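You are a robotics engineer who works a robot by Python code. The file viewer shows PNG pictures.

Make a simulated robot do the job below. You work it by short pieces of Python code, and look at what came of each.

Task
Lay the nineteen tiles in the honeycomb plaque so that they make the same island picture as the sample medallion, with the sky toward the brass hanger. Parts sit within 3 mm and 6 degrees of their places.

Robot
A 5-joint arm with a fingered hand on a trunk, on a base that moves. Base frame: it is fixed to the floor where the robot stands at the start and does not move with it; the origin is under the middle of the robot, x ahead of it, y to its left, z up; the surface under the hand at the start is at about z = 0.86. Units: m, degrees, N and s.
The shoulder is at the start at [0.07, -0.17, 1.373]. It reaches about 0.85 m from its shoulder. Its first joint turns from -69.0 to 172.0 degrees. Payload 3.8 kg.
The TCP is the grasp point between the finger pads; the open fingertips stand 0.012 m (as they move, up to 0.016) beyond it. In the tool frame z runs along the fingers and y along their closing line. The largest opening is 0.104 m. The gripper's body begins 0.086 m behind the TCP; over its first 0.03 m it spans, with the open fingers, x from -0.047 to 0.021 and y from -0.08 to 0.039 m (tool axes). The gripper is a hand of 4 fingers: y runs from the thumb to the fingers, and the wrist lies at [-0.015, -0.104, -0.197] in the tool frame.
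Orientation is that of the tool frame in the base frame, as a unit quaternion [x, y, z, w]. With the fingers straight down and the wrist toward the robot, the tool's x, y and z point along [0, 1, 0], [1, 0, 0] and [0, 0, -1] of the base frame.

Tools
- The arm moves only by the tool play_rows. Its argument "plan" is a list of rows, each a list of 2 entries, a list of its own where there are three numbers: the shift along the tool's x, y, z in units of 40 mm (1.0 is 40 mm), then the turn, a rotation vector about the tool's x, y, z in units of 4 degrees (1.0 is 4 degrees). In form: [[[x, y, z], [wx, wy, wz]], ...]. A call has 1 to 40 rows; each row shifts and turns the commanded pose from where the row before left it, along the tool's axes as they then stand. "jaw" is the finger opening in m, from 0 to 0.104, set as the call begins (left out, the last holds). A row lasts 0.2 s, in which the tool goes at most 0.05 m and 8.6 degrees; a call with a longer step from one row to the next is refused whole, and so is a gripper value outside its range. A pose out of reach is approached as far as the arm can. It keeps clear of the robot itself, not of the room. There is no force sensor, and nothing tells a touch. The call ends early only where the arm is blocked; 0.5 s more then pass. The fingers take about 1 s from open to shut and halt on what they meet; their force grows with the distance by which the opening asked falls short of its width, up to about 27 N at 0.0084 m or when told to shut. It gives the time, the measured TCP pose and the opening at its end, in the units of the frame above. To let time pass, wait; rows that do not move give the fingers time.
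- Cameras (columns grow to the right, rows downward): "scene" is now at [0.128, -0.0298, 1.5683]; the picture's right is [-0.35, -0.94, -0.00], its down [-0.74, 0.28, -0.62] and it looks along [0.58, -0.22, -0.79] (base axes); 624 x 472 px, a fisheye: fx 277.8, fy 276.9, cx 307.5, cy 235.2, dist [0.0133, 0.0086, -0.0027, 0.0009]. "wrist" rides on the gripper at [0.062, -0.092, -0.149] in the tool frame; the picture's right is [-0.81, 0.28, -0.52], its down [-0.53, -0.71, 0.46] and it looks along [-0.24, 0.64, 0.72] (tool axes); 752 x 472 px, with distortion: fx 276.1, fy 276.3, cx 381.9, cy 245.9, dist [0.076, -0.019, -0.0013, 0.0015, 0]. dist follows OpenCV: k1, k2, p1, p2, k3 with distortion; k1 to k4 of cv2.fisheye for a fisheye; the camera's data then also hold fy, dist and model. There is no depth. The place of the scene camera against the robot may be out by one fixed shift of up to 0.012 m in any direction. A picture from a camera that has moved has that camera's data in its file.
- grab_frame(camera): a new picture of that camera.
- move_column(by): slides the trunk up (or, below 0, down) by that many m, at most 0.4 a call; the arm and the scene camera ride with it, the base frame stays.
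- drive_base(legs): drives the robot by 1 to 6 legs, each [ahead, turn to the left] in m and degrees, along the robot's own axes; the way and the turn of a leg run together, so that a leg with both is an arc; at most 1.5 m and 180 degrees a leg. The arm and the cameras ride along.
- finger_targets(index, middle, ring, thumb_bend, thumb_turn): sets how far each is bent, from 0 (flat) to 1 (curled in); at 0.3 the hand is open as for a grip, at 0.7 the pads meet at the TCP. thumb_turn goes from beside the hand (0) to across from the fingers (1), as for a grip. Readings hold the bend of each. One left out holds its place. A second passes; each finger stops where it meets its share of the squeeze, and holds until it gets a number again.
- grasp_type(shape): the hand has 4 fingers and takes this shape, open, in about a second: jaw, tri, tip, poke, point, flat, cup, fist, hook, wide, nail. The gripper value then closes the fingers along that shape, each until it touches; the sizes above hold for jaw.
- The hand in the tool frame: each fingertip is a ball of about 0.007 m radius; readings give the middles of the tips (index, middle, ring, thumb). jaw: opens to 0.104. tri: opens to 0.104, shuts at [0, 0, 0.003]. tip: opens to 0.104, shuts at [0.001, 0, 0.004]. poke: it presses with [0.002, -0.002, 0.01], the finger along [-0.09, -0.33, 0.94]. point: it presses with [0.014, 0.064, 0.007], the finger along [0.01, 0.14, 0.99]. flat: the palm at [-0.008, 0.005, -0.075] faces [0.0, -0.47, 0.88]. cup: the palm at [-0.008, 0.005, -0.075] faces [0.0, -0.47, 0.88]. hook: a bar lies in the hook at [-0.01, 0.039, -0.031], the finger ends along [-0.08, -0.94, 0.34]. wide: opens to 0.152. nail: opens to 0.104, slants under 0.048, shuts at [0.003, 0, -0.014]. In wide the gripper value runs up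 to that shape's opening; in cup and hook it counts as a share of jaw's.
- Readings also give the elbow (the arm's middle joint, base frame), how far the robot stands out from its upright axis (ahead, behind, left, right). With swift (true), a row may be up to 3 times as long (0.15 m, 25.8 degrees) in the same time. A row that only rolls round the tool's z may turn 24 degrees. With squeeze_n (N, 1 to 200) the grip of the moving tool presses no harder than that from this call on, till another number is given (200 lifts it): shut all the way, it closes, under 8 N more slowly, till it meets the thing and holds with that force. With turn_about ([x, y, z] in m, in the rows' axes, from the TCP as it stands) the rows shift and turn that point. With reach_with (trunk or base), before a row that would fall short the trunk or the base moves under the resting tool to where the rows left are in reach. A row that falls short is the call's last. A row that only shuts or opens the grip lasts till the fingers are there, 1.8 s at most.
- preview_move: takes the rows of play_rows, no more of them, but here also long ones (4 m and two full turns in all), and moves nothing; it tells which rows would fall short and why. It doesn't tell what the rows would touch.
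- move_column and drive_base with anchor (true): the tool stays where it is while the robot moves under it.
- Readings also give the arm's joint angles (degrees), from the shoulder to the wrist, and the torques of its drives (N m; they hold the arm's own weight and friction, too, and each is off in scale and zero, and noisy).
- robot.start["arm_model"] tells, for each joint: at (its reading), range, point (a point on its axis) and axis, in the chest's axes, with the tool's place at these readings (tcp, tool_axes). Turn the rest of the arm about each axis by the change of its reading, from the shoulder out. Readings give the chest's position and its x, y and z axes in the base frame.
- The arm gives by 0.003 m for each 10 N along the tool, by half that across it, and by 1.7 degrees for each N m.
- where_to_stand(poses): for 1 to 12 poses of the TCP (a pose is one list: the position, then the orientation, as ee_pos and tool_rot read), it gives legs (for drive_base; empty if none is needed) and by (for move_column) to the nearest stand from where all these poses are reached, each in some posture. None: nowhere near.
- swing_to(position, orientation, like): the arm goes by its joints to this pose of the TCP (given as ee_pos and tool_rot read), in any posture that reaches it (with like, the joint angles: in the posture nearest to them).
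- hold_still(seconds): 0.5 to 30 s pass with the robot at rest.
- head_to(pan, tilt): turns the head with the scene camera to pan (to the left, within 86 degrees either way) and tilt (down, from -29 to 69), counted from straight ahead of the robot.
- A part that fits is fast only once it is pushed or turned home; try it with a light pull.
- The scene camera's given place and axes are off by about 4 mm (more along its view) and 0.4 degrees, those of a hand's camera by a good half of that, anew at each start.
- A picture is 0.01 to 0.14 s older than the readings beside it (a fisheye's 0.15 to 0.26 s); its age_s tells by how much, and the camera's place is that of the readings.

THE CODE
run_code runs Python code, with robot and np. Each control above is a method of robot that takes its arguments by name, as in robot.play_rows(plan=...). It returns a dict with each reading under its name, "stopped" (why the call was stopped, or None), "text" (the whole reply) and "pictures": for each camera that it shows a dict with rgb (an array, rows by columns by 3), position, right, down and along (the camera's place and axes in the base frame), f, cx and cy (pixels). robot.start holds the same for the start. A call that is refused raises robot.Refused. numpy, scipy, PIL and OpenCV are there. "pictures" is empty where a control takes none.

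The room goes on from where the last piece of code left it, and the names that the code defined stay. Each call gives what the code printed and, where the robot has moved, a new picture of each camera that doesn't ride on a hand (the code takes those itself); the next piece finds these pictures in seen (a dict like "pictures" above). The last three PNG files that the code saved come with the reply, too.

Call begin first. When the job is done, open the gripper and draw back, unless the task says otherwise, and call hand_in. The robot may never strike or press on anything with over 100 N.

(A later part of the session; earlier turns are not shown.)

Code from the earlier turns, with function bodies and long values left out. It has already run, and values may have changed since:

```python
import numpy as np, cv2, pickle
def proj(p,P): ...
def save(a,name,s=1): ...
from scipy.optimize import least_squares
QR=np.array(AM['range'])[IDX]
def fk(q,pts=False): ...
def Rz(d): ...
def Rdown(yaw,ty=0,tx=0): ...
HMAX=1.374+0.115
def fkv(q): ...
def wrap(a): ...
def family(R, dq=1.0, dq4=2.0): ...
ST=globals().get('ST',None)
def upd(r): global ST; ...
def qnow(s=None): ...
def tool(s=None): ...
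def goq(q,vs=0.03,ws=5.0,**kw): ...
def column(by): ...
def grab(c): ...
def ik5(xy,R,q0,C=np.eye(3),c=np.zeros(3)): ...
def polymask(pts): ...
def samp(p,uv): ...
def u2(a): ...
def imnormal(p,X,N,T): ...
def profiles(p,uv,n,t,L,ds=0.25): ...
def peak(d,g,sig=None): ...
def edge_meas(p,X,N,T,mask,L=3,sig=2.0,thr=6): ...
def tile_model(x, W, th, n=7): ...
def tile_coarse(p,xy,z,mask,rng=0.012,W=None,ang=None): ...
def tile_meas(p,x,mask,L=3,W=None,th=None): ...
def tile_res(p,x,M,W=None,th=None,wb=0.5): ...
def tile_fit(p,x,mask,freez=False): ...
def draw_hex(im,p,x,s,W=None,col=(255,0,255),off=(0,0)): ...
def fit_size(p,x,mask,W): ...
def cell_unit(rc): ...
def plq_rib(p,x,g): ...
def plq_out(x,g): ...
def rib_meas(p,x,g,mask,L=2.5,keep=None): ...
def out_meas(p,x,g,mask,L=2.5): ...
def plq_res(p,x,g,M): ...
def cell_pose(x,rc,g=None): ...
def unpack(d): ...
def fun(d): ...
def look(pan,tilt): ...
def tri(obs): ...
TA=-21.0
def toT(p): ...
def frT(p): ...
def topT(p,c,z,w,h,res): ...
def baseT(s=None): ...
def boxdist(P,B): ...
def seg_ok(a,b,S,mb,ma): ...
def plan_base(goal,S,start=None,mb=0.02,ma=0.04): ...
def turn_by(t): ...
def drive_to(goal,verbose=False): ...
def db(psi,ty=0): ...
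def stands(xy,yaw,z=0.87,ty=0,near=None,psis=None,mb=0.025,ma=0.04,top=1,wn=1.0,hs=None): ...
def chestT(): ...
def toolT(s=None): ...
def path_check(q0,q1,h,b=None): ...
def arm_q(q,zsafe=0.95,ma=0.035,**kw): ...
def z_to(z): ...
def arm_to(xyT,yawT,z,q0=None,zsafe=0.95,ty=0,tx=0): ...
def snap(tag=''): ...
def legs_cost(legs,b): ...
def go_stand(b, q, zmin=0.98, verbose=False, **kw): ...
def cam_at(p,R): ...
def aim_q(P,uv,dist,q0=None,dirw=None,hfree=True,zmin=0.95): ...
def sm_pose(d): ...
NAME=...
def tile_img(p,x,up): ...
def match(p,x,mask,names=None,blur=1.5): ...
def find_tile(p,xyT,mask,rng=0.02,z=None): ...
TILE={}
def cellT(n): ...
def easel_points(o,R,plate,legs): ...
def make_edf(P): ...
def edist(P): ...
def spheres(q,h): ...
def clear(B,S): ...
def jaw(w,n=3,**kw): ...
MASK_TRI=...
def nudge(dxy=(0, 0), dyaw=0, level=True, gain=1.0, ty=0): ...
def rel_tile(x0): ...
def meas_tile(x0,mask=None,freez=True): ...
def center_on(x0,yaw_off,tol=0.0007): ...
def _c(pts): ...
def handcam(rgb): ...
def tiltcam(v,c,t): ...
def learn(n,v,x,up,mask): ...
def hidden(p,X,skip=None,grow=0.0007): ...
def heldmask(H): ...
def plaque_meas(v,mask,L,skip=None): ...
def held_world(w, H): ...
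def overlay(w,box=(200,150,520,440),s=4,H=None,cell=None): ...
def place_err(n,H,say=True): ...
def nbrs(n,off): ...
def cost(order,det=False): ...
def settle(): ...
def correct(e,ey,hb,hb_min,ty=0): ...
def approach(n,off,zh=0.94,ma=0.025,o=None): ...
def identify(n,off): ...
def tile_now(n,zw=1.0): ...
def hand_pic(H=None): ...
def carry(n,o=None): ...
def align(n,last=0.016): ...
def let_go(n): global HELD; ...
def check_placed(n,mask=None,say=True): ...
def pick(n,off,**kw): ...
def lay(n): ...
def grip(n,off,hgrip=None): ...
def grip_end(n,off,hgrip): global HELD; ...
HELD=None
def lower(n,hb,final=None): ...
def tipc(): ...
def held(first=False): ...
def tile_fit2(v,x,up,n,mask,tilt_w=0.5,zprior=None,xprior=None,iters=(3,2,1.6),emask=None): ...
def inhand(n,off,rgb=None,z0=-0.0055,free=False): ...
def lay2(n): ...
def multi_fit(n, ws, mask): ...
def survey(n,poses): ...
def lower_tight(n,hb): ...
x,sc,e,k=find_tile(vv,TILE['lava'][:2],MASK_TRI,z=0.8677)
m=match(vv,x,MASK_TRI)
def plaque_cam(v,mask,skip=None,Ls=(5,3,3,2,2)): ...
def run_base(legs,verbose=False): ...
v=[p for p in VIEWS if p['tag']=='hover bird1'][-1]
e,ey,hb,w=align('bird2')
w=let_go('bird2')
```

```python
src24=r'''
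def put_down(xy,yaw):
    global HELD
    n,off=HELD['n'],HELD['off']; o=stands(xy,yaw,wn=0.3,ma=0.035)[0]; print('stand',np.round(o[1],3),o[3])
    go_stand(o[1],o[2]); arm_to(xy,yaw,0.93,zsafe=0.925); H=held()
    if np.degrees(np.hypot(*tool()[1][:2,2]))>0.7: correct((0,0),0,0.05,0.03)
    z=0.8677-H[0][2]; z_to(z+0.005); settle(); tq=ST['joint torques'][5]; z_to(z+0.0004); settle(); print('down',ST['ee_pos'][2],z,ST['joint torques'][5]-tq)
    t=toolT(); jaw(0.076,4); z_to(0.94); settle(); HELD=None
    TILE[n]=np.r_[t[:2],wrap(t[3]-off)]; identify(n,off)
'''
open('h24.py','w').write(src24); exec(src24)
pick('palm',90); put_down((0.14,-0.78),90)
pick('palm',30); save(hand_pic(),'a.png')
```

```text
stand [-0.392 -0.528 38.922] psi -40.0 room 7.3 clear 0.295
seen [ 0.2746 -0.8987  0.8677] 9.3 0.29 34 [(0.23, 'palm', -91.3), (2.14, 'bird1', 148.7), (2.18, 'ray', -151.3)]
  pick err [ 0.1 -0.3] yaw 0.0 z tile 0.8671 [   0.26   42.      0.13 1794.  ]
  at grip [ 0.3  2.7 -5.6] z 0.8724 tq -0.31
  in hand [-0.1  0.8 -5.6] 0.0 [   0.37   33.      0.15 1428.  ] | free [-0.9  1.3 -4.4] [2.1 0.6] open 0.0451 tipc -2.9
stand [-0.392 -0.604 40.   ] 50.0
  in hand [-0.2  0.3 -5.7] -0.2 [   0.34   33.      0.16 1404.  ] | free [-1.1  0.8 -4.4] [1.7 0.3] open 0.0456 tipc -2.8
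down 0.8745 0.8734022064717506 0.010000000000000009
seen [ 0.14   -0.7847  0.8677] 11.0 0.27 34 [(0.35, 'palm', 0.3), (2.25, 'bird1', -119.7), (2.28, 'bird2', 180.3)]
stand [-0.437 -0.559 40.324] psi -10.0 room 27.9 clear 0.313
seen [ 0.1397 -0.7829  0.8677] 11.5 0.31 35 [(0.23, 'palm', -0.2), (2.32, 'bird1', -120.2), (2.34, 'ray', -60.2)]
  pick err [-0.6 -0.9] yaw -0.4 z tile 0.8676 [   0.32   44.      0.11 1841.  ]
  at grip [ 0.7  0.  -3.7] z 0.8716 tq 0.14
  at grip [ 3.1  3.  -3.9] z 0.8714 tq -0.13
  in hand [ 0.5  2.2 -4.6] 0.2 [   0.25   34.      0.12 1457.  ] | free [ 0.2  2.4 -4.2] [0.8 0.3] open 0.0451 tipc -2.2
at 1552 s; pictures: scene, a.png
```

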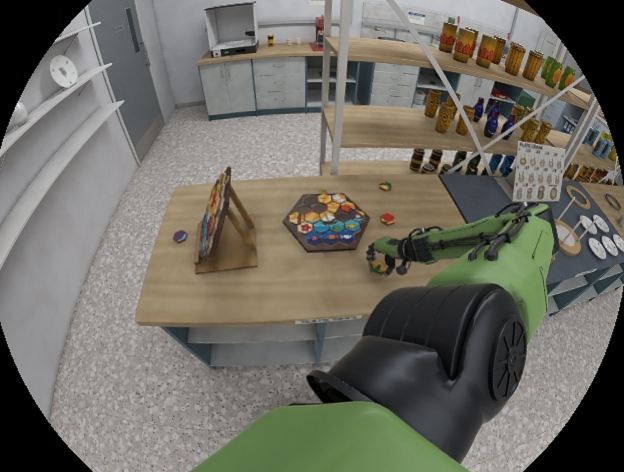

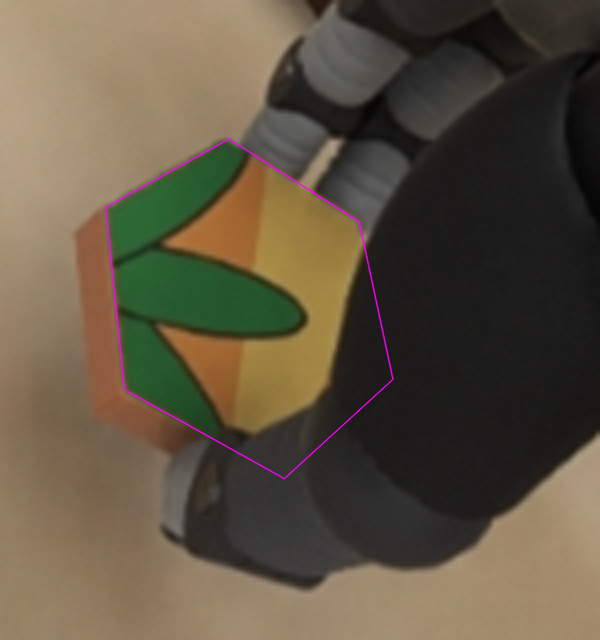

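```python
lay('palm')
print(TILE)
for ty in (0,-10,10,-20,20):
    for tx in (0,-10,-20,-30):
        best=None
        for psi in range(-60,61,10):
            Q=family(Rdown(psi,ty,tx),2,3)
            if len(Q)==0: continue
            Q=Q[(Q[:,2]>14)&(Q[:,1]>60)&(Q[:,0]<0)&(Q[:,0]>-63)&(Q[:,1]<143)]
            if len(Q)==0: continue
            p,R,P=fkv(Q); r_=np.hypot(p[:,0],p[:,1]); r_[p[:,2]>-0.15]=0; i=r_.argmax()
            if best is None or r_[i]>best[0]: best=(round(r_[i],3),psi,np.round(Q[i]),np.round(p[i],3))
        print(ty,tx,best)
```

```text
stand [-0.358 -0.577 64.845] psi -35.0 room 6.0 clear 0.127
  in hand [ 0.9  2.  -4.6] -0.1 [   0.29   34.      0.13 1444.  ] | free [ 0.5  2.2 -4. ] [-0.1  0.5] open 0.0459 tipc -1.6
  err [ 1.3 -2.6] yaw 0.3 bottom 54.7 tilt [-0.6 -0.2] z 0.9403 cam [-1.3 -1.2 -1.3  0.3  0.2 -0. ] (0.29, 64, 40, 164) tq -0.37
  err [-0.1 -0.2] yaw 0.4 bottom 58.1 tilt [-0.5 -0.3] z 0.9441 cam [-1.4  0.5 -1.2  0.2  0.2  0. ] (0.28, 68, 40, 163) tq -0.43
  err [-0.5 -0. ] yaw 0.4 bottom 17.4 tilt [-0.5 -0.3] z 0.9026 cam [-1.5 -1.6 -1.   0.2  0.2  0.1] (0.32, 50, 40, 166) tq -0.38
  err [-0.6 -0.2] yaw 0.3 bottom 8.5 tilt [-0.5 -0.3] z 0.8934 cam [-0.2  0.  -1.   0.3  0.2  0. ] (0.33, 46, 40, 162) tq -0.37
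  err [-0.3  0.2] yaw 0.3 bottom 5.3 tilt [-0.5 -0.4] z 0.8909 cam [-1.3 -0.1 -1.   0.2  0.1  0.1] (0.33, 44, 40, 162) tq -0.39
  err [-0.5  0.4] yaw 0.4 bottom 4.7 tilt [-0.6 -0.2] z 0.8904 cam [ 0.1  0.3 -1.4  0.2  0.2  0. ] (0.33, 44, 40, 162) tq -0.37
palm free: off [-0.8  0.2  1.4] turn -0.4 tilt [-0.4  0.6] [   0.47   46.      0.14 1730.  ] | flat: off [-0.1 -0.1] turn -0.3 [   0.47   47.      0.14 1736.  ] cam [-0.5 -0.9 -1.3  0.2  0.1 -0. ] (0.29, 62, 51, 160)
{'red': array([ 0.3805, -0.8896, 49.4157]), 'crown': array([  0.5737,  -0.9378, -77.9598]), 'purple': array([ 0.3433, -0.1031, 58.5819])}
0 0 (np.float64(0.881), -40, array([-63.,  97.,  15.,  52., 131.]), array([ 0.261, -0.841, -0.229]))
0 -10 (np.float64(0.927), -50, array([-63., 101.,  15.,  40., 142.]), array([ 0.309, -0.874, -0.188]))
0 -20 (np.float64(0.962), -60, array([-62.,  99.,  15.,  28., 146.]), array([ 0.286, -0.919, -0.17 ]))
0 -30 (np.float64(0.986), -60, array([-62., 106.,  27.,   7., 151.]), array([ 0.383, -0.909, -0.158]))
-10 0 (np.float64(0.892), -20, array([-63., 107.,  18.,  51., 119.]), array([ 0.363, -0.815, -0.194]))
-10 -10 (np.float64(0.931), -40, array([-62., 101.,  15.,  40., 128.]), array([ 0.307, -0.878, -0.184]))
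-10 -20 (np.float64(0.965), -50, array([-62., 103.,  15.,  29., 136.]), array([ 0.326, -0.908, -0.15 ]))
-10 -30 (np.float64(0.991), -60, array([-62., 102.,  21.,  11., 139.]), array([ 0.319, -0.938, -0.151]))
10 0 (np.float64(0.885), -50, array([-62., 101.,  15.,  53., 149.]), array([ 0.314, -0.827, -0.202]))
10 -10 (np.float64(0.931), -60, array([-63., 101.,  15.,  39., 157.]), array([ 0.317, -0.875, -0.183]))
10 -20 (np.float64(0.964), -60, array([-62., 106.,  21.,  24., 159.]), array([ 0.383, -0.884, -0.158]))
10 -30 (np.float64(0.982), -60, array([-62., 110.,  33.,   3., 162.]), array([ 0.449, -0.873, -0.159]))
-20 0 (np.float64(0.91), -10, array([-63., 111.,  18.,  48., 109.]), array([ 0.401, -0.817, -0.169]))
-20 -10 (np.float64(0.942), -30, array([-62., 105.,  15.,  39., 117.]), array([ 0.345, -0.877, -0.159]))
-20 -20 (np.float64(0.971), -50, array([-63.,  99.,  15.,  25., 125.]), array([ 0.268, -0.933, -0.168]))
-20 -30 (np.float64(0.994), -60, array([-63.,  99.,  18.,  11., 129.]), array([ 0.268, -0.957, -0.151]))
20 0 (np.float64(0.903), -60, array([-63., 109.,  18.,  48., 170.]), array([ 0.413, -0.804, -0.167]))
20 -10 (np.float64(0.937), -60, array([-62., 111.,  24.,  32., 172.]), array([ 0.453, -0.82 , -0.161]))
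20 -20 (np.float64(0.962), -60, array([-60., 111.,  30.,  17., 171.]), array([ 0.471, -0.839, -0.152]))
20 -30 (np.float64(0.976), -60, array([-60., 113.,  39.,  -1., 171.]), array([ 0.5  , -0.838, -0.151]))
at 1579 s; pictures: scene, lay_palm.png
```

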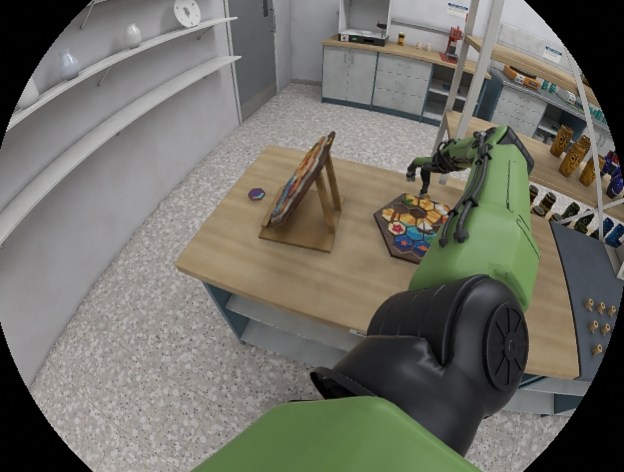

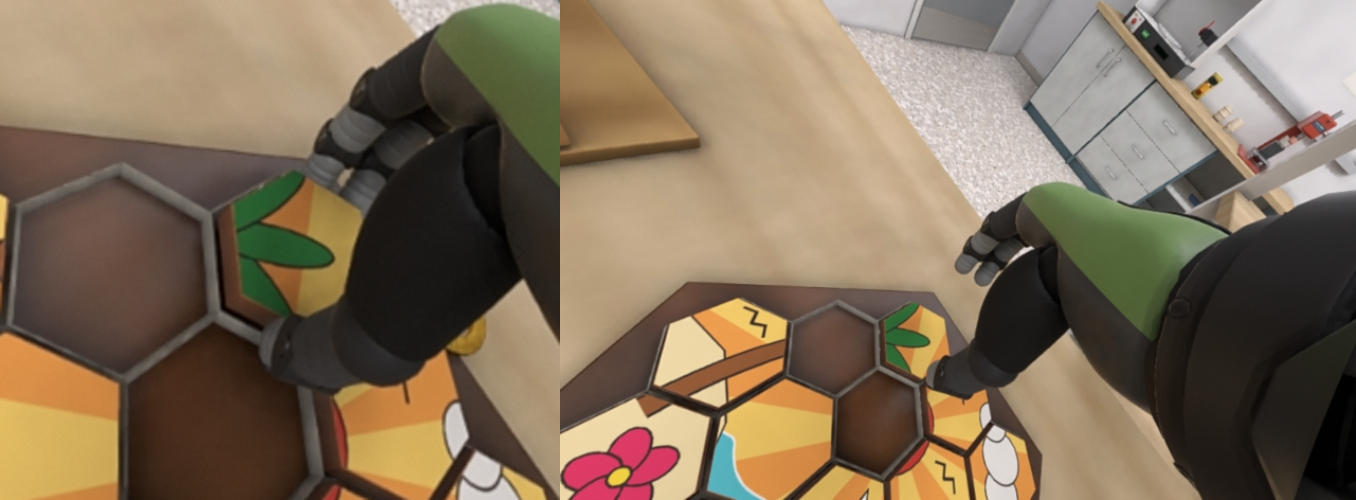

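```python
column(0.08)
ims=[]
for tb,tt in ((0.0,1.0),(0.0,0.0),(0.3,0.0)):
    r=upd(robot.finger_targets(index=0.4,middle=0.4,ring=0.95,thumb_bend=tb,thumb_turn=tt)); settle(); print(tb,tt,ST['bend'],ST['fingertips']); ims.append(grab('wrist')['rgb'])
save(np.hstack(ims),'a.png',0.7)
for X in (0.50,0.48,0.46,0.44):
    a=stands((X,-0.96),12,wn=0,ma=0.035); print(X,[(np.round(o[1],3),o[3],round(o[4],1),round(o[5],1),np.round(o[2])) for o in a])
```

```text
0.0 1.0 [0.4, 0.4, 0.96, 0.04, 0.95] [[0.0066, 0.0457, 0.0042], [-0.0114, 0.046, 0.004], [-0.0247, -0.0138, -0.0554], [0.0014, -0.0767, -0.0049]]
0.0 0.0 [0.4, 0.4, 0.95, 0.19, 0.83] [[0.0066, 0.0457, 0.0042], [-0.0114, 0.046, 0.004], [-0.0247, -0.0138, -0.0554], [0.0223, -0.073, -0.0051]]
0.3 0.0 [0.4, 0.4, 0.95, 0.33, 0.63] [[0.0066, 0.0457, 0.0042], [-0.0114, 0.046, 0.004], [-0.0247, -0.0138, -0.0554], [0.0508, -0.0597, -0.0083]]
0.5 []
0.48 [(array([-0.335, -0.69 , 52.   ]), np.float64(-40.0), np.float64(4.3), np.float64(4.5), array([-62.,  96.,  36.,  31., 130.]))]
0.46 [(array([-0.34 , -0.679, 52.   ]), np.float64(-40.0), np.float64(6.0), np.float64(4.0), array([-61.,  92.,  39.,  28., 127.]))]
0.44 [(array([-0.353, -0.699, 52.   ]), np.float64(-40.0), np.float64(6.0), np.float64(3.4), array([-61.,  92.,  45.,  22., 127.]))]
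at 1586 s; pictures: scene, a.png
```

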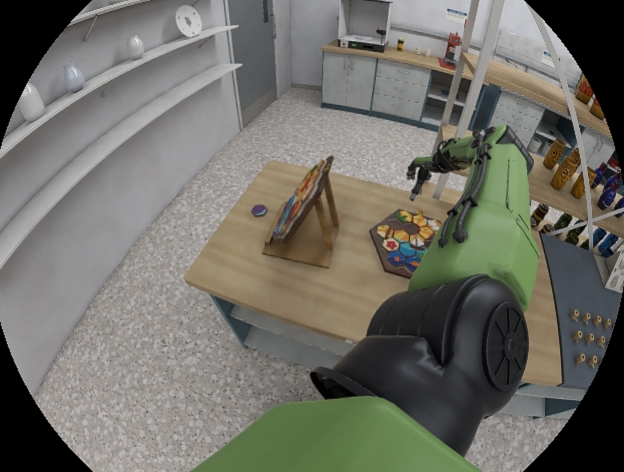

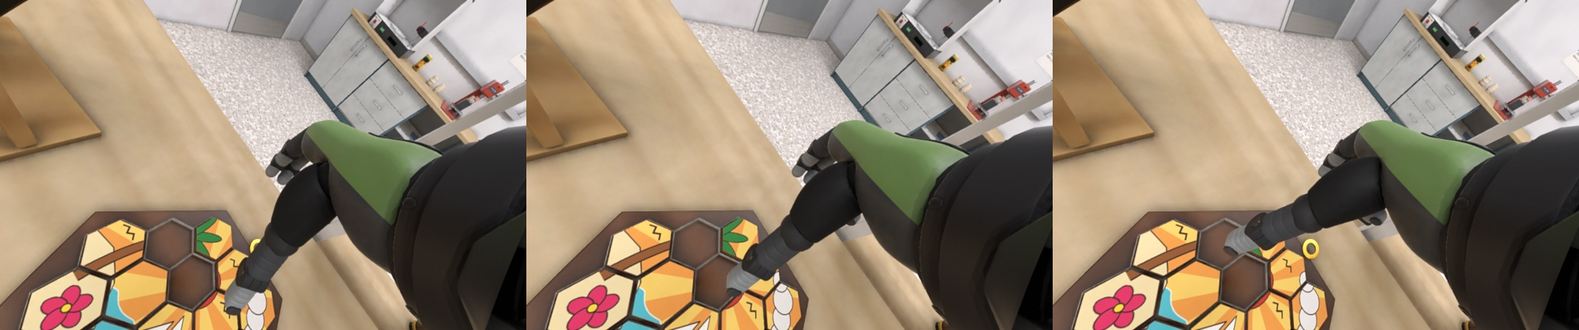

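```python
for tb,tt in ((0.3,0.0),(0.0,0.0),(0.6,0.0)):
    for k in range(2): r=upd(robot.finger_targets(index=0.35,middle=0.35,ring=0.95,thumb_bend=tb,thumb_turn=tt))
    upd(robot.hold_still(seconds=2.0)); print(tb,tt,ST['bend'],ST['fingertips'])
    save(grab('wrist')['rgb'],'t%d.png'%(tb*10))
```

```text
0.3 0.0 [0.35, 0.35, 0.95, 0.33, 0.26] [[0.0056, 0.0531, 0.0041], [-0.0103, 0.0538, 0.0041], [-0.0247, -0.0138, -0.0554], [0.0962, -0.0455, -0.0477]]
0.0 0.0 [0.35, 0.35, 0.95, 0.04, 0.0] [[0.0056, 0.0531, 0.0041], [-0.0103, 0.0538, 0.0041], [-0.0247, -0.0138, -0.0554], [0.1071, -0.0454, -0.0892]]
0.6 0.0 [0.35, 0.35, 0.95, 0.36, 0.09] [[0.0056, 0.0531, 0.0041], [-0.0103, 0.0538, 0.0041], [-0.0247, -0.0138, -0.0554], [0.1009, 0.0002, -0.0748]]
at 1599 s; pictures: scene, t3.png, t0.png, t6.png
```

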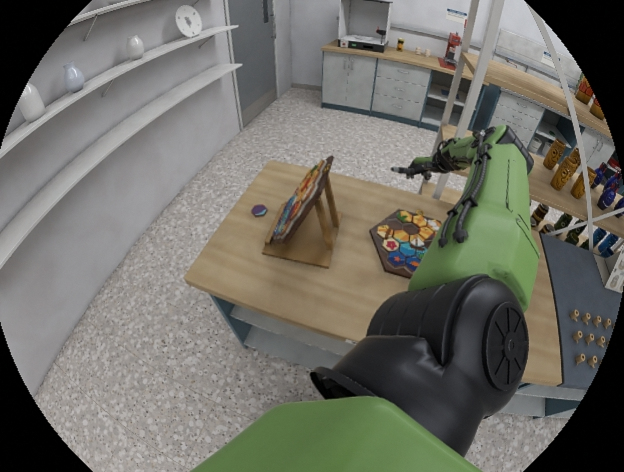

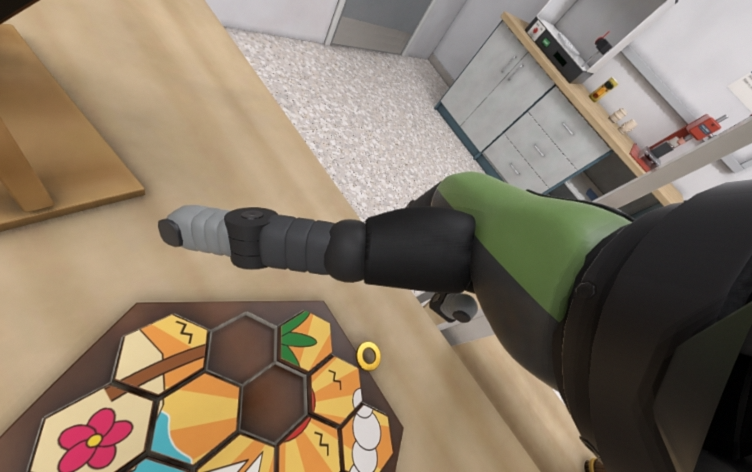

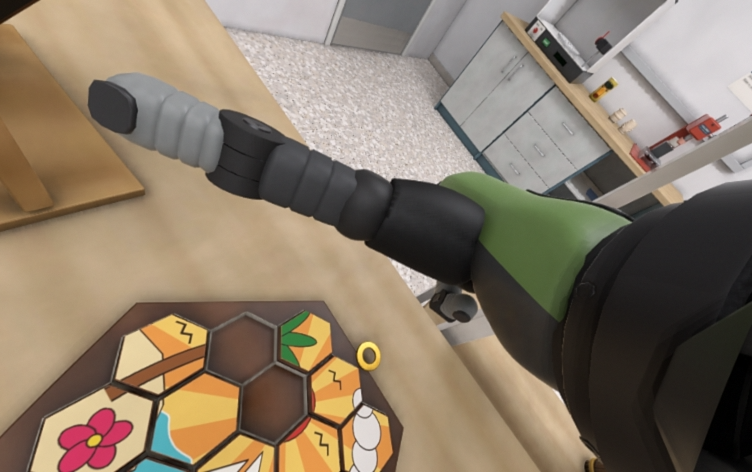

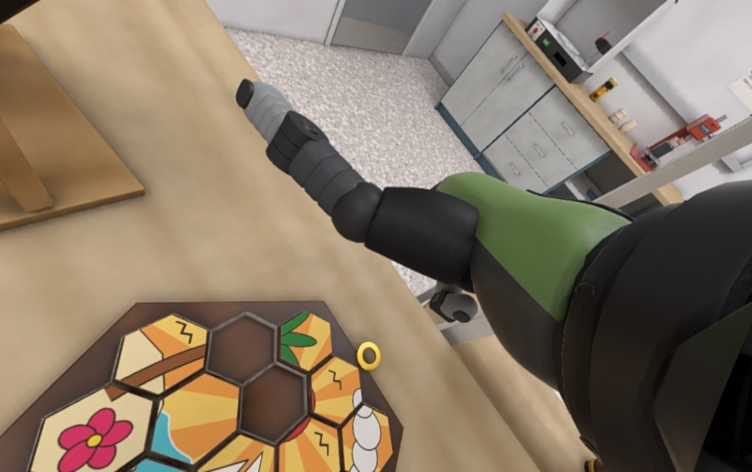

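```python
TIP=np.array([-0.0024,0.0535,0.0041]); ZTIP=0.8698
def tip_ik(Pr,yaw_r,q0):
    # Pr: tip in chest frame; tool x level, heading yaw_r
    xd=u2(yaw_r+90)
    def f(q):
        p,R=fk(q); return np.r_[(p+R@TIP-Pr)*1000,np.degrees(R[2,0])*2,np.degrees(R[:,0]@u2(yaw_r))*2]
    s=least_squares(f,np.clip(q0,QR[:,0]+.01,QR[:,1]-.01),bounds=(QR[:,0],QR[:,1]),max_nfev=40); R=fk(s.x)[1]
    return s.x,np.linalg.norm(s.fun),np.degrees(np.arcsin(R[2,1]))
def drag_plan(b,h,tile,yaw,dist,N=6,q0=np.array([-61.,100,35,20,135])):
    out=[]
    for s in np.linspace(0.045,0.032-dist,N):
        P=np.r_[tile[:2]+u2(yaw)[:2]*s-b[:2],0]@Rz(b[2]); P[2]=ZTIP-h
        q0,e,tl=tip_ik(P,yaw-b[2],q0); out.append((q0,e,tl))
    return out
tl_=TILE['crown']; res=[]
for hd in (40,50,60):
    for Y in (-0.55,-0.62,-0.7,-0.78):
        for h in (1.08,1.12,1.16,1.2):
            b=np.array([-0.35,Y,hd]); D=drag_plan(b,h,tl_,12,0.125,3); Q=np.array([d[0] for d in D])
            if max(d[1] for d in D)>0.3: continue
            mg=np.minimum(Q-QR[:,0],QR[:,1]-Q).min(0); res.append((min(mg[0]*2,mg[2]-10,mg[1]*2),hd,Y,h,np.round([d[2] for d in D]),np.round(mg)))
res.sort(key=lambda r:-r[0])
for r_ in res[:14]: print(r_)
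```

```text
at 1599 s; pictures: none, as the robot has not moved
```

```python
res=[]
for hd in (40,50,60,70):
    for Y in (-0.6,-0.7,-0.8,-0.9):
        for h in (1.04,1.1,1.16,1.22):
            b=np.array([-0.35,Y,hd]); D=drag_plan(b,h,tl_,12,0.125,3); Q=np.array([d[0] for d in D])
            res.append((round(max(d[1] for d in D),1),hd,Y,h,np.round([d[1] for d in D],1),np.round([d[2] for d in D]),np.round(Q[0]),np.round(Q[-1])))
res.sort(key=lambda r:r[0])
for r_ in res[:14]: print(r_)
```

```text
(np.float64(13.9), 60, -0.7, 1.16, array([13.9,  0. , 13. ]), array([35.,  4., -9.]), array([-4., 71., 15., 21., 80.]), array([-66.,  89.,  14.,  61., 132.]))
(np.float64(14.4), 60, -0.7, 1.1, array([ 3. ,  0. , 14.4]), array([36.,  0., -9.]), array([-9., 76., 14., 27., 87.]), array([-66.,  91.,   2.,  72., 133.]))
(np.float64(16.9), 50, -0.7, 1.04, array([ 0. ,  2.4, 16.9]), array([ 46.,  -1., -10.]), array([ 2., 76., 34., 17., 77.]), array([-66., 104.,   2.,  78., 138.]))
(np.float64(18.8), 40, -0.7, 1.04, array([18.8,  0.8, 16.3]), array([ 16.,  -1., -11.]), array([-64., 122.,  35.,  20., 146.]), array([-66., 117.,  13.,  72., 142.]))
(np.float64(20.0), 50, -0.6, 1.04, array([20. ,  0. ,  9.2]), array([45., 17.,  2.]), array([ 4., 76., 21., 22., 77.]), array([-57.,  95.,   2.,  68., 126.]))
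(np.float64(20.0), 70, -0.8, 1.22, array([10.8,  0.1, 20. ]), array([ 29.,  -1., -12.]), array([-10.,  67.,  12.,  17.,  86.]), array([-66.,  82.,  20.,  54., 134.]))
(np.float64(20.8), 50, -0.7, 1.1, array([20.8,  0.8, 17.6]), array([ 16.,  -1., -11.]), array([-60., 105.,  37.,  14., 137.]), array([-66., 102.,  13.,  68., 136.]))
(np.float64(21.3), 70, -0.7, 1.16, array([21.3,  0. ,  6.4]), array([26., 10., -8.]), array([-27.,  73.,   6.,  24., 102.]), array([-66.,  78.,   3.,  64., 130.]))
(np.float64(23.1), 40, -0.8, 1.1, array([23.1,  0. , 20.5]), array([18., 17., 31.]), array([-66., 128.,  51.,   2., 153.]), array([-26.,  89.,  92., -35., 101.]))
(np.float64(24.1), 40, -0.8, 1.04, array([ 7.8, 10.2, 24.1]), array([ 14.,  -4., -16.]), array([-66., 129.,  37.,  20., 153.]), array([-66., 125.,  18.,  73., 151.]))
(np.float64(24.1), 70, -0.8, 1.16, array([ 0. ,  7.6, 24.1]), array([ 23.,  -3., -13.]), array([-34.,  78.,  21.,  21., 111.]), array([-66.,  84.,   9.,  69., 137.]))
(np.float64(25.6), 40, -0.9, 1.04, array([ 2.4, 14.9, 25.6]), array([ 19.,  -5., -20.]), array([-66., 137.,  46.,   7., 160.]), array([-66., 134.,  24.,  71., 161.]))
(np.float64(27.3), 60, -0.8, 1.16, array([16. ,  9.7, 27.3]), array([ 14.,  -3., -14.]), array([-62.,  99.,  41.,   8., 139.]), array([-66.,  96.,  20.,  63., 139.]))
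(np.float64(27.9), 40, -0.9, 1.1, array([27.9,  0. ,  0. ]), array([20., 19., 25.]), array([-66., 136.,  57.,  -4., 159.]), array([-43., 114.,  95., -32., 130.]))
at 1599 s; pictures: none, as the robot has not moved
```

```python
def solve_hook(tile,yaw,bX=-0.35,b=None,x0=None):
    P0=tile[:2]+u2(yaw)[:2]*0.046
    def f(x):
        q=x[:5]; bb=np.array([bX,x[5]/100,x[6]]) if b is None else b
        p,R=fk(q); Rb=Rz(bb[2]); t=Rb@(p+R@TIP); Rw=Rb@R
        mg=np.minimum(q-QR[:,0],QR[:,1]-q)
        return np.r_[(t[:2]+bb[:2]-P0)*1000,np.degrees(Rw[2,0])*2,np.degrees(Rw[:,0]@u2(yaw))*1,np.degrees(Rw[2,1])*0.03,np.maximum(0,[6,8,28,10,12]-mg)*(0.3 if b is None else 0.02),max(0,t[2]+0.18)*200]
    s=least_squares(f,np.array([-60.,100,32,20,135,-75,60]) if x0 is None else x0,bounds=(np.r_[QR[:,0],-130,20],np.r_[QR[:,1],-30,90])); x=s.x
    p,R=fk(x[:5]); return x,s.fun,ZTIP-(p+R@TIP)[2],np.degrees(np.arcsin(R[2,1]))
xh,fh,hh,tlt=solve_hook(TILE['crown'],10); print(xh,np.round(fh,2),hh,tlt)
bh=np.array([-0.35,xh[5]/100,xh[6]])
for dz in (0,0.05,0.1,0.2,0.3,HMAX-hh): S=spheres(xh[:5],hh+dz); print(dz,clear(bh,S),(S[:11,2]-S[:11,3]).min())
print('red',TILE['red'])
```

```text
[-60.063   96.3062  29.9809  21.6015 139.5447 -81.968   63.9269] [-0.   -0.    0.   -0.    0.38  0.02  0.    0.01  0.    0.    0.  ] 1.1240173248396297 12.855847920218189
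0 (array([0.04]), array([0.0315])) 0.9759922988840467
0.05 (array([0.04]), array([0.0315])) 1.025992298884047
0.1 (array([0.04]), array([0.0315])) 1.075992298884047
0.2 (array([0.04]), array([0.0315])) 1.175992298884047
0.3 (array([0.04]), array([0.0315])) 1.275992298884047
0.3649826751603704 (array([0.04]), array([0.0315])) 1.3409749740444175
red [ 0.3805 -0.8896 49.4157]
at 1599 s; pictures: none, as the robot has not moved
```

```python
upd(robot.grasp_type(shape='tri')); upd(robot.hold_still(seconds=3)); jaw(0.076,3); print(ST['bend'],ST['fingertips'])
xy_r=(np.array([0.47,-0.99])-bh[:2])@Rz(bh[2])[:2,:2]; qv,e=ik5(xy_r,Rdown(-32),np.array([-60.,96,40,25,128])); print(qv,e)
print(go_stand(bh,qv)); z_to(0.95); settle(); print(toolT())
v=snap('crown'); x,sc,e,k=find_tile(v,TILE['crown'][:2],MASK_TRI,0.02,z=0.8677); m=match(v,x,MASK_TRI); print(toT(x[:3]),sc,e,k,m[:3]); save(v['rgb'],'a.png',2)
```

```text
[0.41, 0.41, 0.95, 0.42, 0.99] [[0.008, 0.0453, 0.0044], [-0.0093, 0.0456, 0.0046], [-0.025, -0.0072, -0.055], [0.0005, -0.0458, 0.0037]]
[-55.9207  85.5335  29.2627  42.0958 111.8182] 3.016614543225472e-13
Traceback (most recent call last):
  File "code81", line 4, in <module>
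    print(go_stand(bh,qv)); z_to(0.95); settle(); print(toolT())
          ~~~~~~~~^^^^^^^
RuntimeError: no way to stand
at 1604 s; pictures: scene
```

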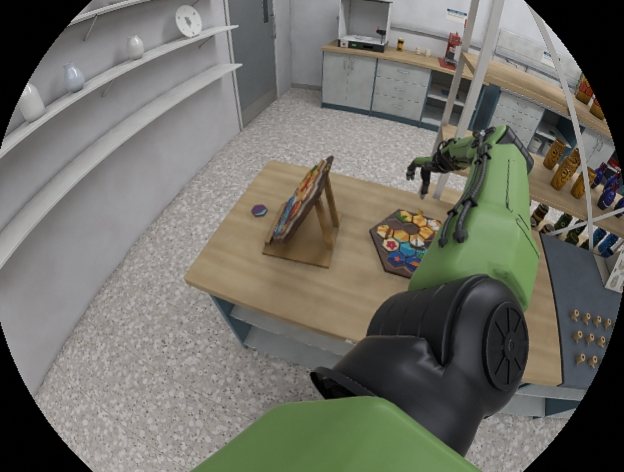

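```python
Hh=HMAX-0.004; b0=baseT(); print(b0,bh,qnow(),qv)
print(path_check(qnow(),qv,Hh,b0),path_check(qnow(),qv,Hh,bh))
print(clear(np.array([b0,bh]),spheres(qv,Hh)))
print(plan_base(bh,spheres(qv,Hh),b0,0.035,0.05))
```

```text
[-0.3536 -0.5787 65.    ] [-0.35   -0.8197 63.9269] [-61.   97.5  45.2  24.6 127.4] [-55.9207  85.5335  29.2627  42.0958 111.8182]
(np.float64(0.10378819012380797), np.float64(1.129810808246022), np.float64(0.12270787358388781), np.float64(0.11761826027053669)) (np.float64(0.09808252895730375), np.float64(1.129810808246022), np.float64(0.09854002310640798), np.float64(0.11700127106177739))
(array([0.0436, 0.04  ]), array([0.1176, 0.117 ]))
None
at 1604 s; pictures: none, as the robot has not moved
```

```python
qt,e=ik5((0.42,-0.45),Rdown(0),np.array([-53.,115,100,-10,115])); print(qt,e,fk(qt)[0])
column(HMAX-0.004-ST['chest position'][2]); arm_q(qt,0.97)
print(go_stand(bh,qv,verbose=True)); z_to(0.95); settle(); print(toolT())
v=snap('crown'); x,sc,e,k=find_tile(v,TILE['crown'][:2],MASK_TRI,0.02,z=0.8677); m=match(v,x,MASK_TRI); print(toT(x[:3]),sc,e,k,m[:3]); save(v['rgb'],'a.png',2)
```

```text
[-53.0024 103.6959 103.0578 -13.0437 103.7063] 2.0222592776105044e-13 [ 0.42   -0.45   -0.4033]
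Traceback (most recent call last):
  File "code83", line 3, in <module>
    column(HMAX-0.004-ST['chest position'][2]); arm_q(qt,0.97)
                                                ~~~~~^^^^^^^^^
RuntimeError: arm path blocked (np.float64(-0.018), np.float64(1.0669783015688932))
at 1606 s; pictures: scene
```

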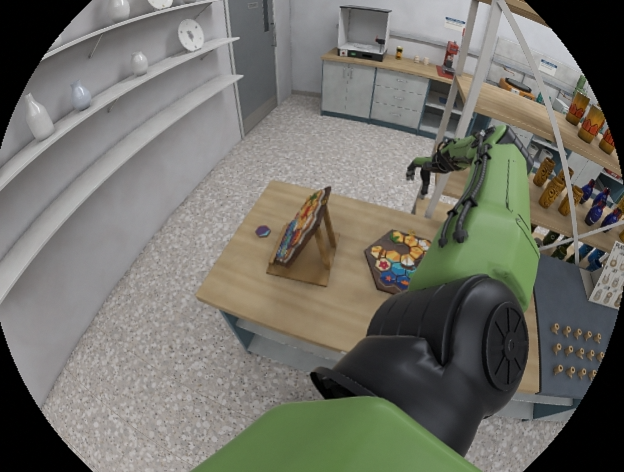

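```python
b0=baseT(); print(drive_to(np.r_[b0[:2]-u2(b0[2])[:2]*0.36,b0[2]]))
arm_q(qt,0.97)
print(go_stand(bh,qv,verbose=True)); z_to(0.95); settle(); print(toolT())
v=snap('crown'); x,sc,e,k=find_tile(v,TILE['crown'][:2],MASK_TRI,0.02,z=0.8677); m=match(v,x,MASK_TRI); print(toT(x[:3]),sc,e,k,m[:3]); save(v['rgb'],'a.png',2)
```

```text
[-0.5069 -0.9001 65.    ]
(np.float64(1.0481927129855249), [('t', np.float64(27.15074680509411), -37.849253194905884), ('g', array([-0.35  , -0.8197]), 1), ('t', np.float64(63.9268643804515), 36.776117575357375)], [])
[-0.3492 -0.8211 64.    ]
[ 0.4726 -0.9828  0.9513 32.1955]
[ 0.5736 -0.9352  0.8677] 6.097532506326213 0.27286456696211775 25 [(0.3685153126716614, 'crown', -93.58996313852327), (1.6201964616775513, 'bird1', -33.589963138523274), (1.9334783554077148, 'ray', 146.41003686147673)]
at 1627 s; pictures: scene, a.png
```

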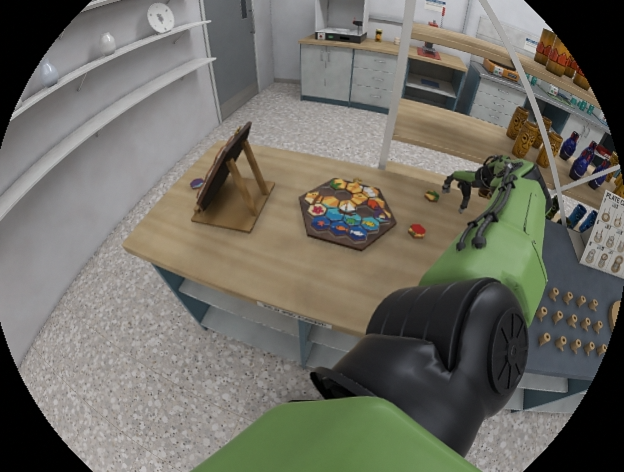

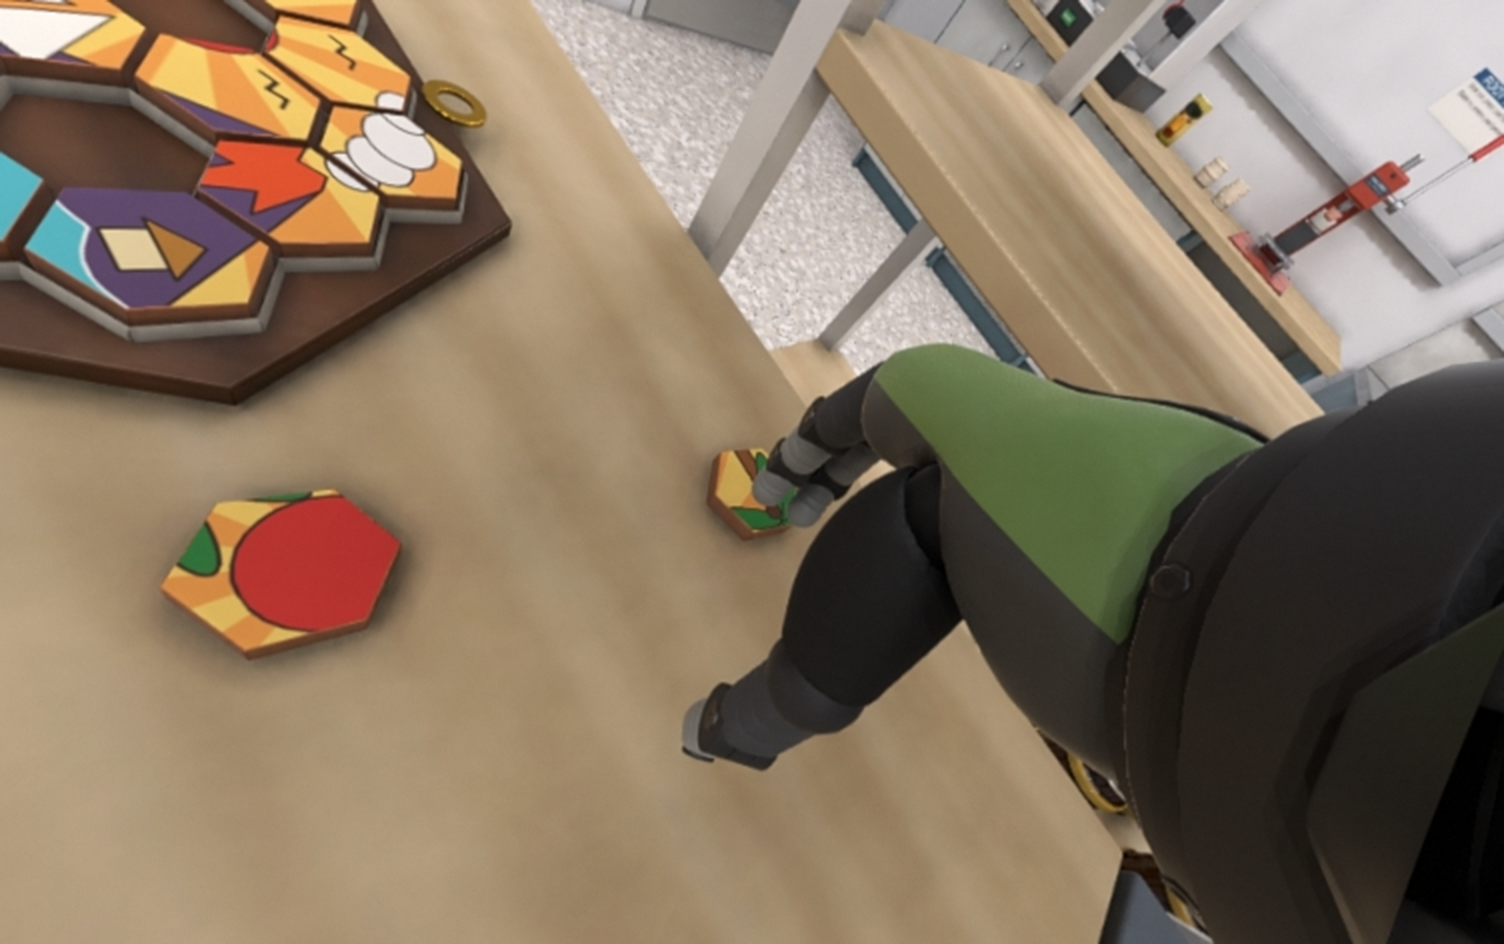

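```python
TILE['crown']=np.r_[toT(x[:2]),wrap(m[0][2]-TA)]
for k in range(3): upd(robot.finger_targets(index=0.35,middle=0.35,ring=0.95,thumb_bend=0.0,thumb_turn=0.0))
upd(robot.hold_still(seconds=4.0)); print(ST['bend'],ST['fingertips'])
f=np.array(ST['fingertips']); TIP=f[:2].mean(0); assert f[3][2]<-0.04
xh2,fh,hh,tlt=solve_hook(TILE['crown'],12,b=chestT(),x0=xh); print(xh2,np.round(fh,2),hh,tlt)
qh=xh2[:5]; print(path_check(qnow(),qh,ST['chest position'][2]))
def tipT(): p,R=tool(); return toT(p+R@TIP)
goq(qh,vs=0.015,ws=3); settle(); print(tipT(),toolT())
column(0.895-tipT()[2]); settle(); print(tipT(),TILE['crown'][:2]+u2(12)[:2]*0.046)
v=snap('hook'); im=cv2.resize(v['rgb'],None,fx=2,fy=2,interpolation=cv2.INTER_CUBIC); draw_hex(im,v,np.r_[frT(TILE['crown'][:2]),0.8677,TILE['crown'][2]+TA+30],2); save(im,'a.png')
sc_=look(-70,40); uv=proj(sc_,frT(tipT())).astype(int); save(sc_['rgb'][uv[1]-60:uv[1]+60,uv[0]-80:uv[0]+80],'b.png',6)
```

```text
[0.35, 0.35, 0.95, 0.05, 0.34] [[0.0069, 0.0518, 0.0038], [-0.0111, 0.0517, 0.0038], [-0.0255, -0.0143, -0.0541], [0.0903, -0.0648, -0.0492]]
[-57.0759  94.9488  29.5456  22.4327 135.6495 -81.968   63.9269] [-0.01  0.02 -0.02  0.08  0.41  0.    0.    0.01  0.    0.    0.  ] 1.1199848481629664 13.788643130930573
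(np.float64(0.02929219426689445), np.float64(0.9416115564527094), np.float64(0.11503802495332861), np.float64(0.02929219426689445))
[ 0.6188 -0.9263  1.0431] [ 0.5682 -0.9348  1.0346 11.8683]
[ 0.6184 -0.9271  0.8951] [ 0.6186 -0.9256]
at 1642 s; pictures: scene, a.png, b.png
```

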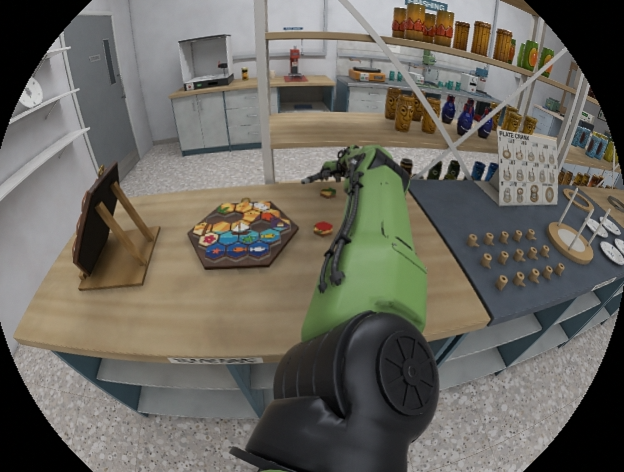

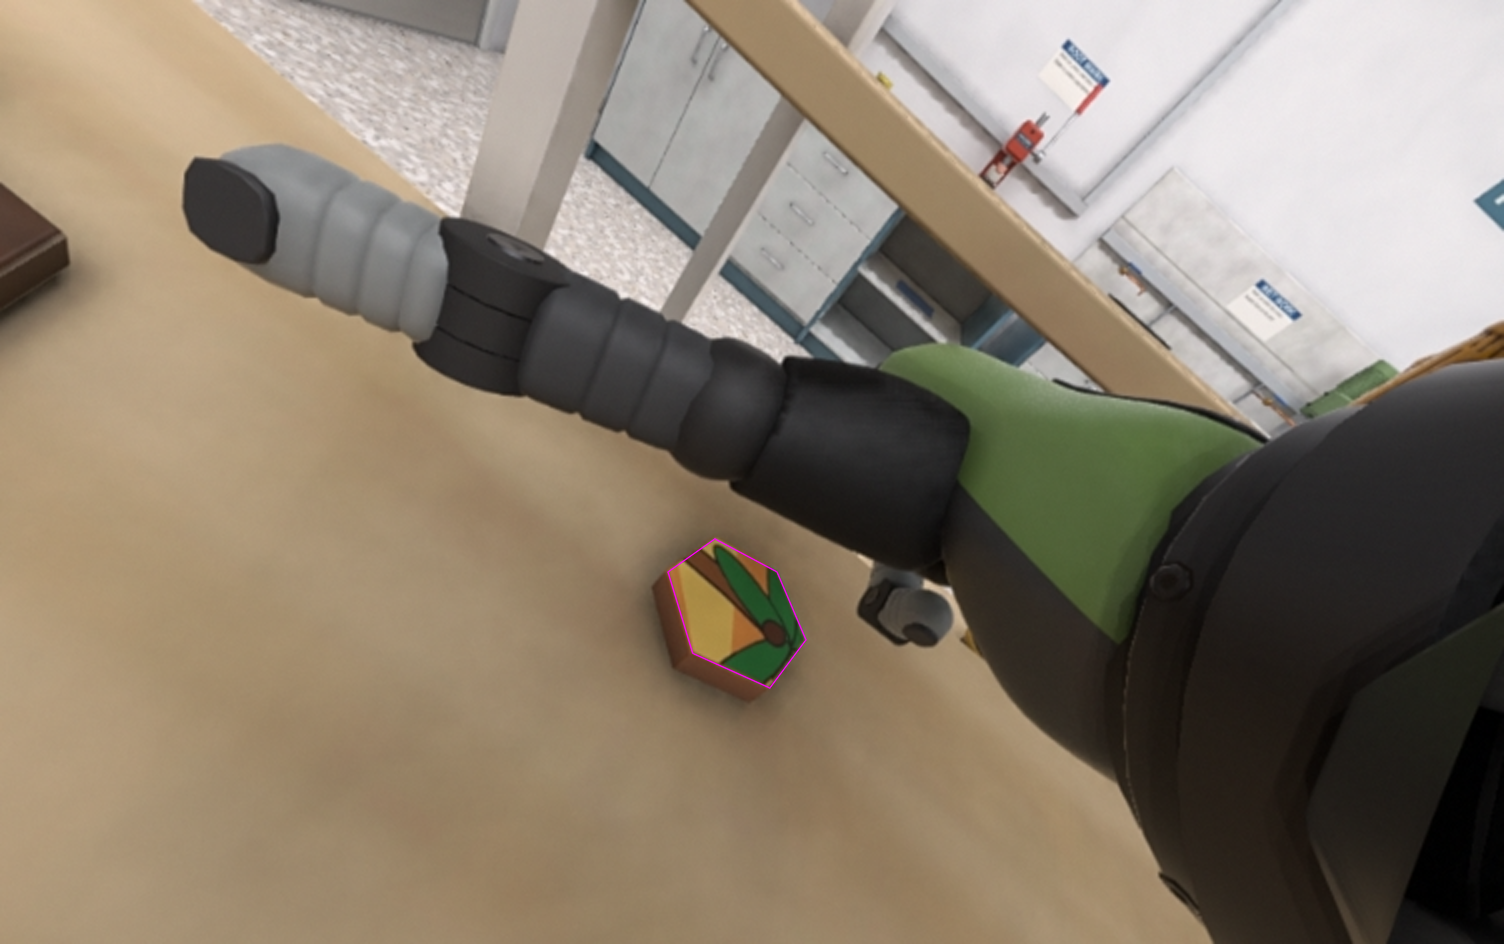

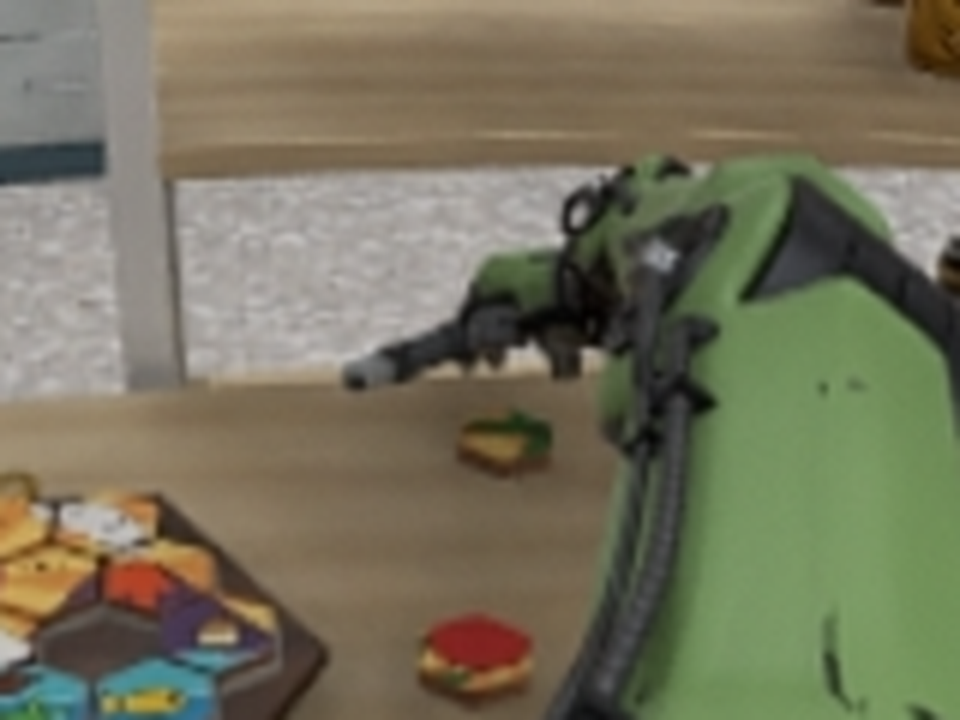

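```python
MASK_HOOK=polymask(np.array([(170,130),(300,130),(900,330),(1100,370),(1280,400),(1400,356),(1504,344),(1504,944),(1144,944),(1104,790),(1000,724),(850,660),(850,570),(720,500),(400,370),(170,270)])/2)
def track():
    v=snap('drag'); g=tipT()[:2]-u2(toolT()[3])[:2]*0.036; x,sc,e,k=find_tile(v,g,MASK_HOOK,0.016,z=0.8677); m=match(v,x,MASK_HOOK,['crown'])
    TILE['crown']=np.r_[toT(x[:2]),wrap(m[0][2]-TA)]; rel=(TILE['crown'][:2]-tipT()[:2])@Rz(toolT()[3])[:2,:2]
    print('tile',np.round(TILE['crown'],3),'rel',np.round(rel*1000,1),'match %.2f'%m[0][0],'tip',np.round(tipT(),4),'base',baseT(),'tq',ST['joint torques']); return v,rel
column(0.875-tipT()[2]); settle(); track()
column(ZTIP-tipT()[2]); settle(); track()
def drag_step(s):
    b=chestT(); r=tipT()[:2]-b[:2]; d=u2(toolT()[3]+188)[:2]*s
    vv,om=np.linalg.solve(np.c_[u2(b[2])[:2],[-r[1],r[0]]],d); b2=b+np.r_[u2(b[2]+np.degrees(om)/2)[:2]*vv,np.degrees(om)]
    cb,ca=clear(b2,spheres(qnow(),ST['chest position'][2])); print('leg %.3f %.1f'%(vv,np.degrees(om)),'clear',cb,ca); assert ca[0]>0.025 and cb[0]>0.03
    upd(robot.drive_base(legs=[[float(vv),float(np.degrees(om))]])); settle()
for k in range(2): drag_step(0.025); v,rel=track()
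save(v['rgb'],'a.png',1.5)
```

```text
tile [  0.575  -0.935 -73.153] rel [-43.7  -0. ] match 0.65 tip [ 0.6176 -0.9261  0.8744] base [-0.3492 -0.8211 64.    ] tq [3.68, 9.91, 0.35, -4.16, 0.02, -0.54, 0.02]
tile [  0.574  -0.935 -73.477] rel [-45.2   0.4] match 0.63 tip [ 0.6188 -0.9257  0.869 ] base [-0.3492 -0.8211 64.    ] tq [3.73, 9.68, 0.48, -4.13, 0.04, -0.55, 0.04]
leg -0.068 3.1 clear [0.0659] [0.051]
tile [  0.564  -0.943 -78.084] rel [-33.1  -0.6] match 0.65 tip [ 0.5954 -0.9334  0.8693] base [-0.3748 -0.8791 67.3   ] tq [3.55, 10.2, 0.59, -4.37, -0.01, -0.54, 0.04]
leg -0.068 3.1 clear [0.091] [0.0732]
tile [  0.542  -0.955 -77.973] rel [-33.    0.9] match 0.62 tip [ 0.5736 -0.9453  0.868 ] base [-0.3965 -0.9405 70.3   ] tq [3.51, 10.16, 0.52, -4.29, -0.02, -0.54, 0.05]
at 1649 s; pictures: scene, a.png
```

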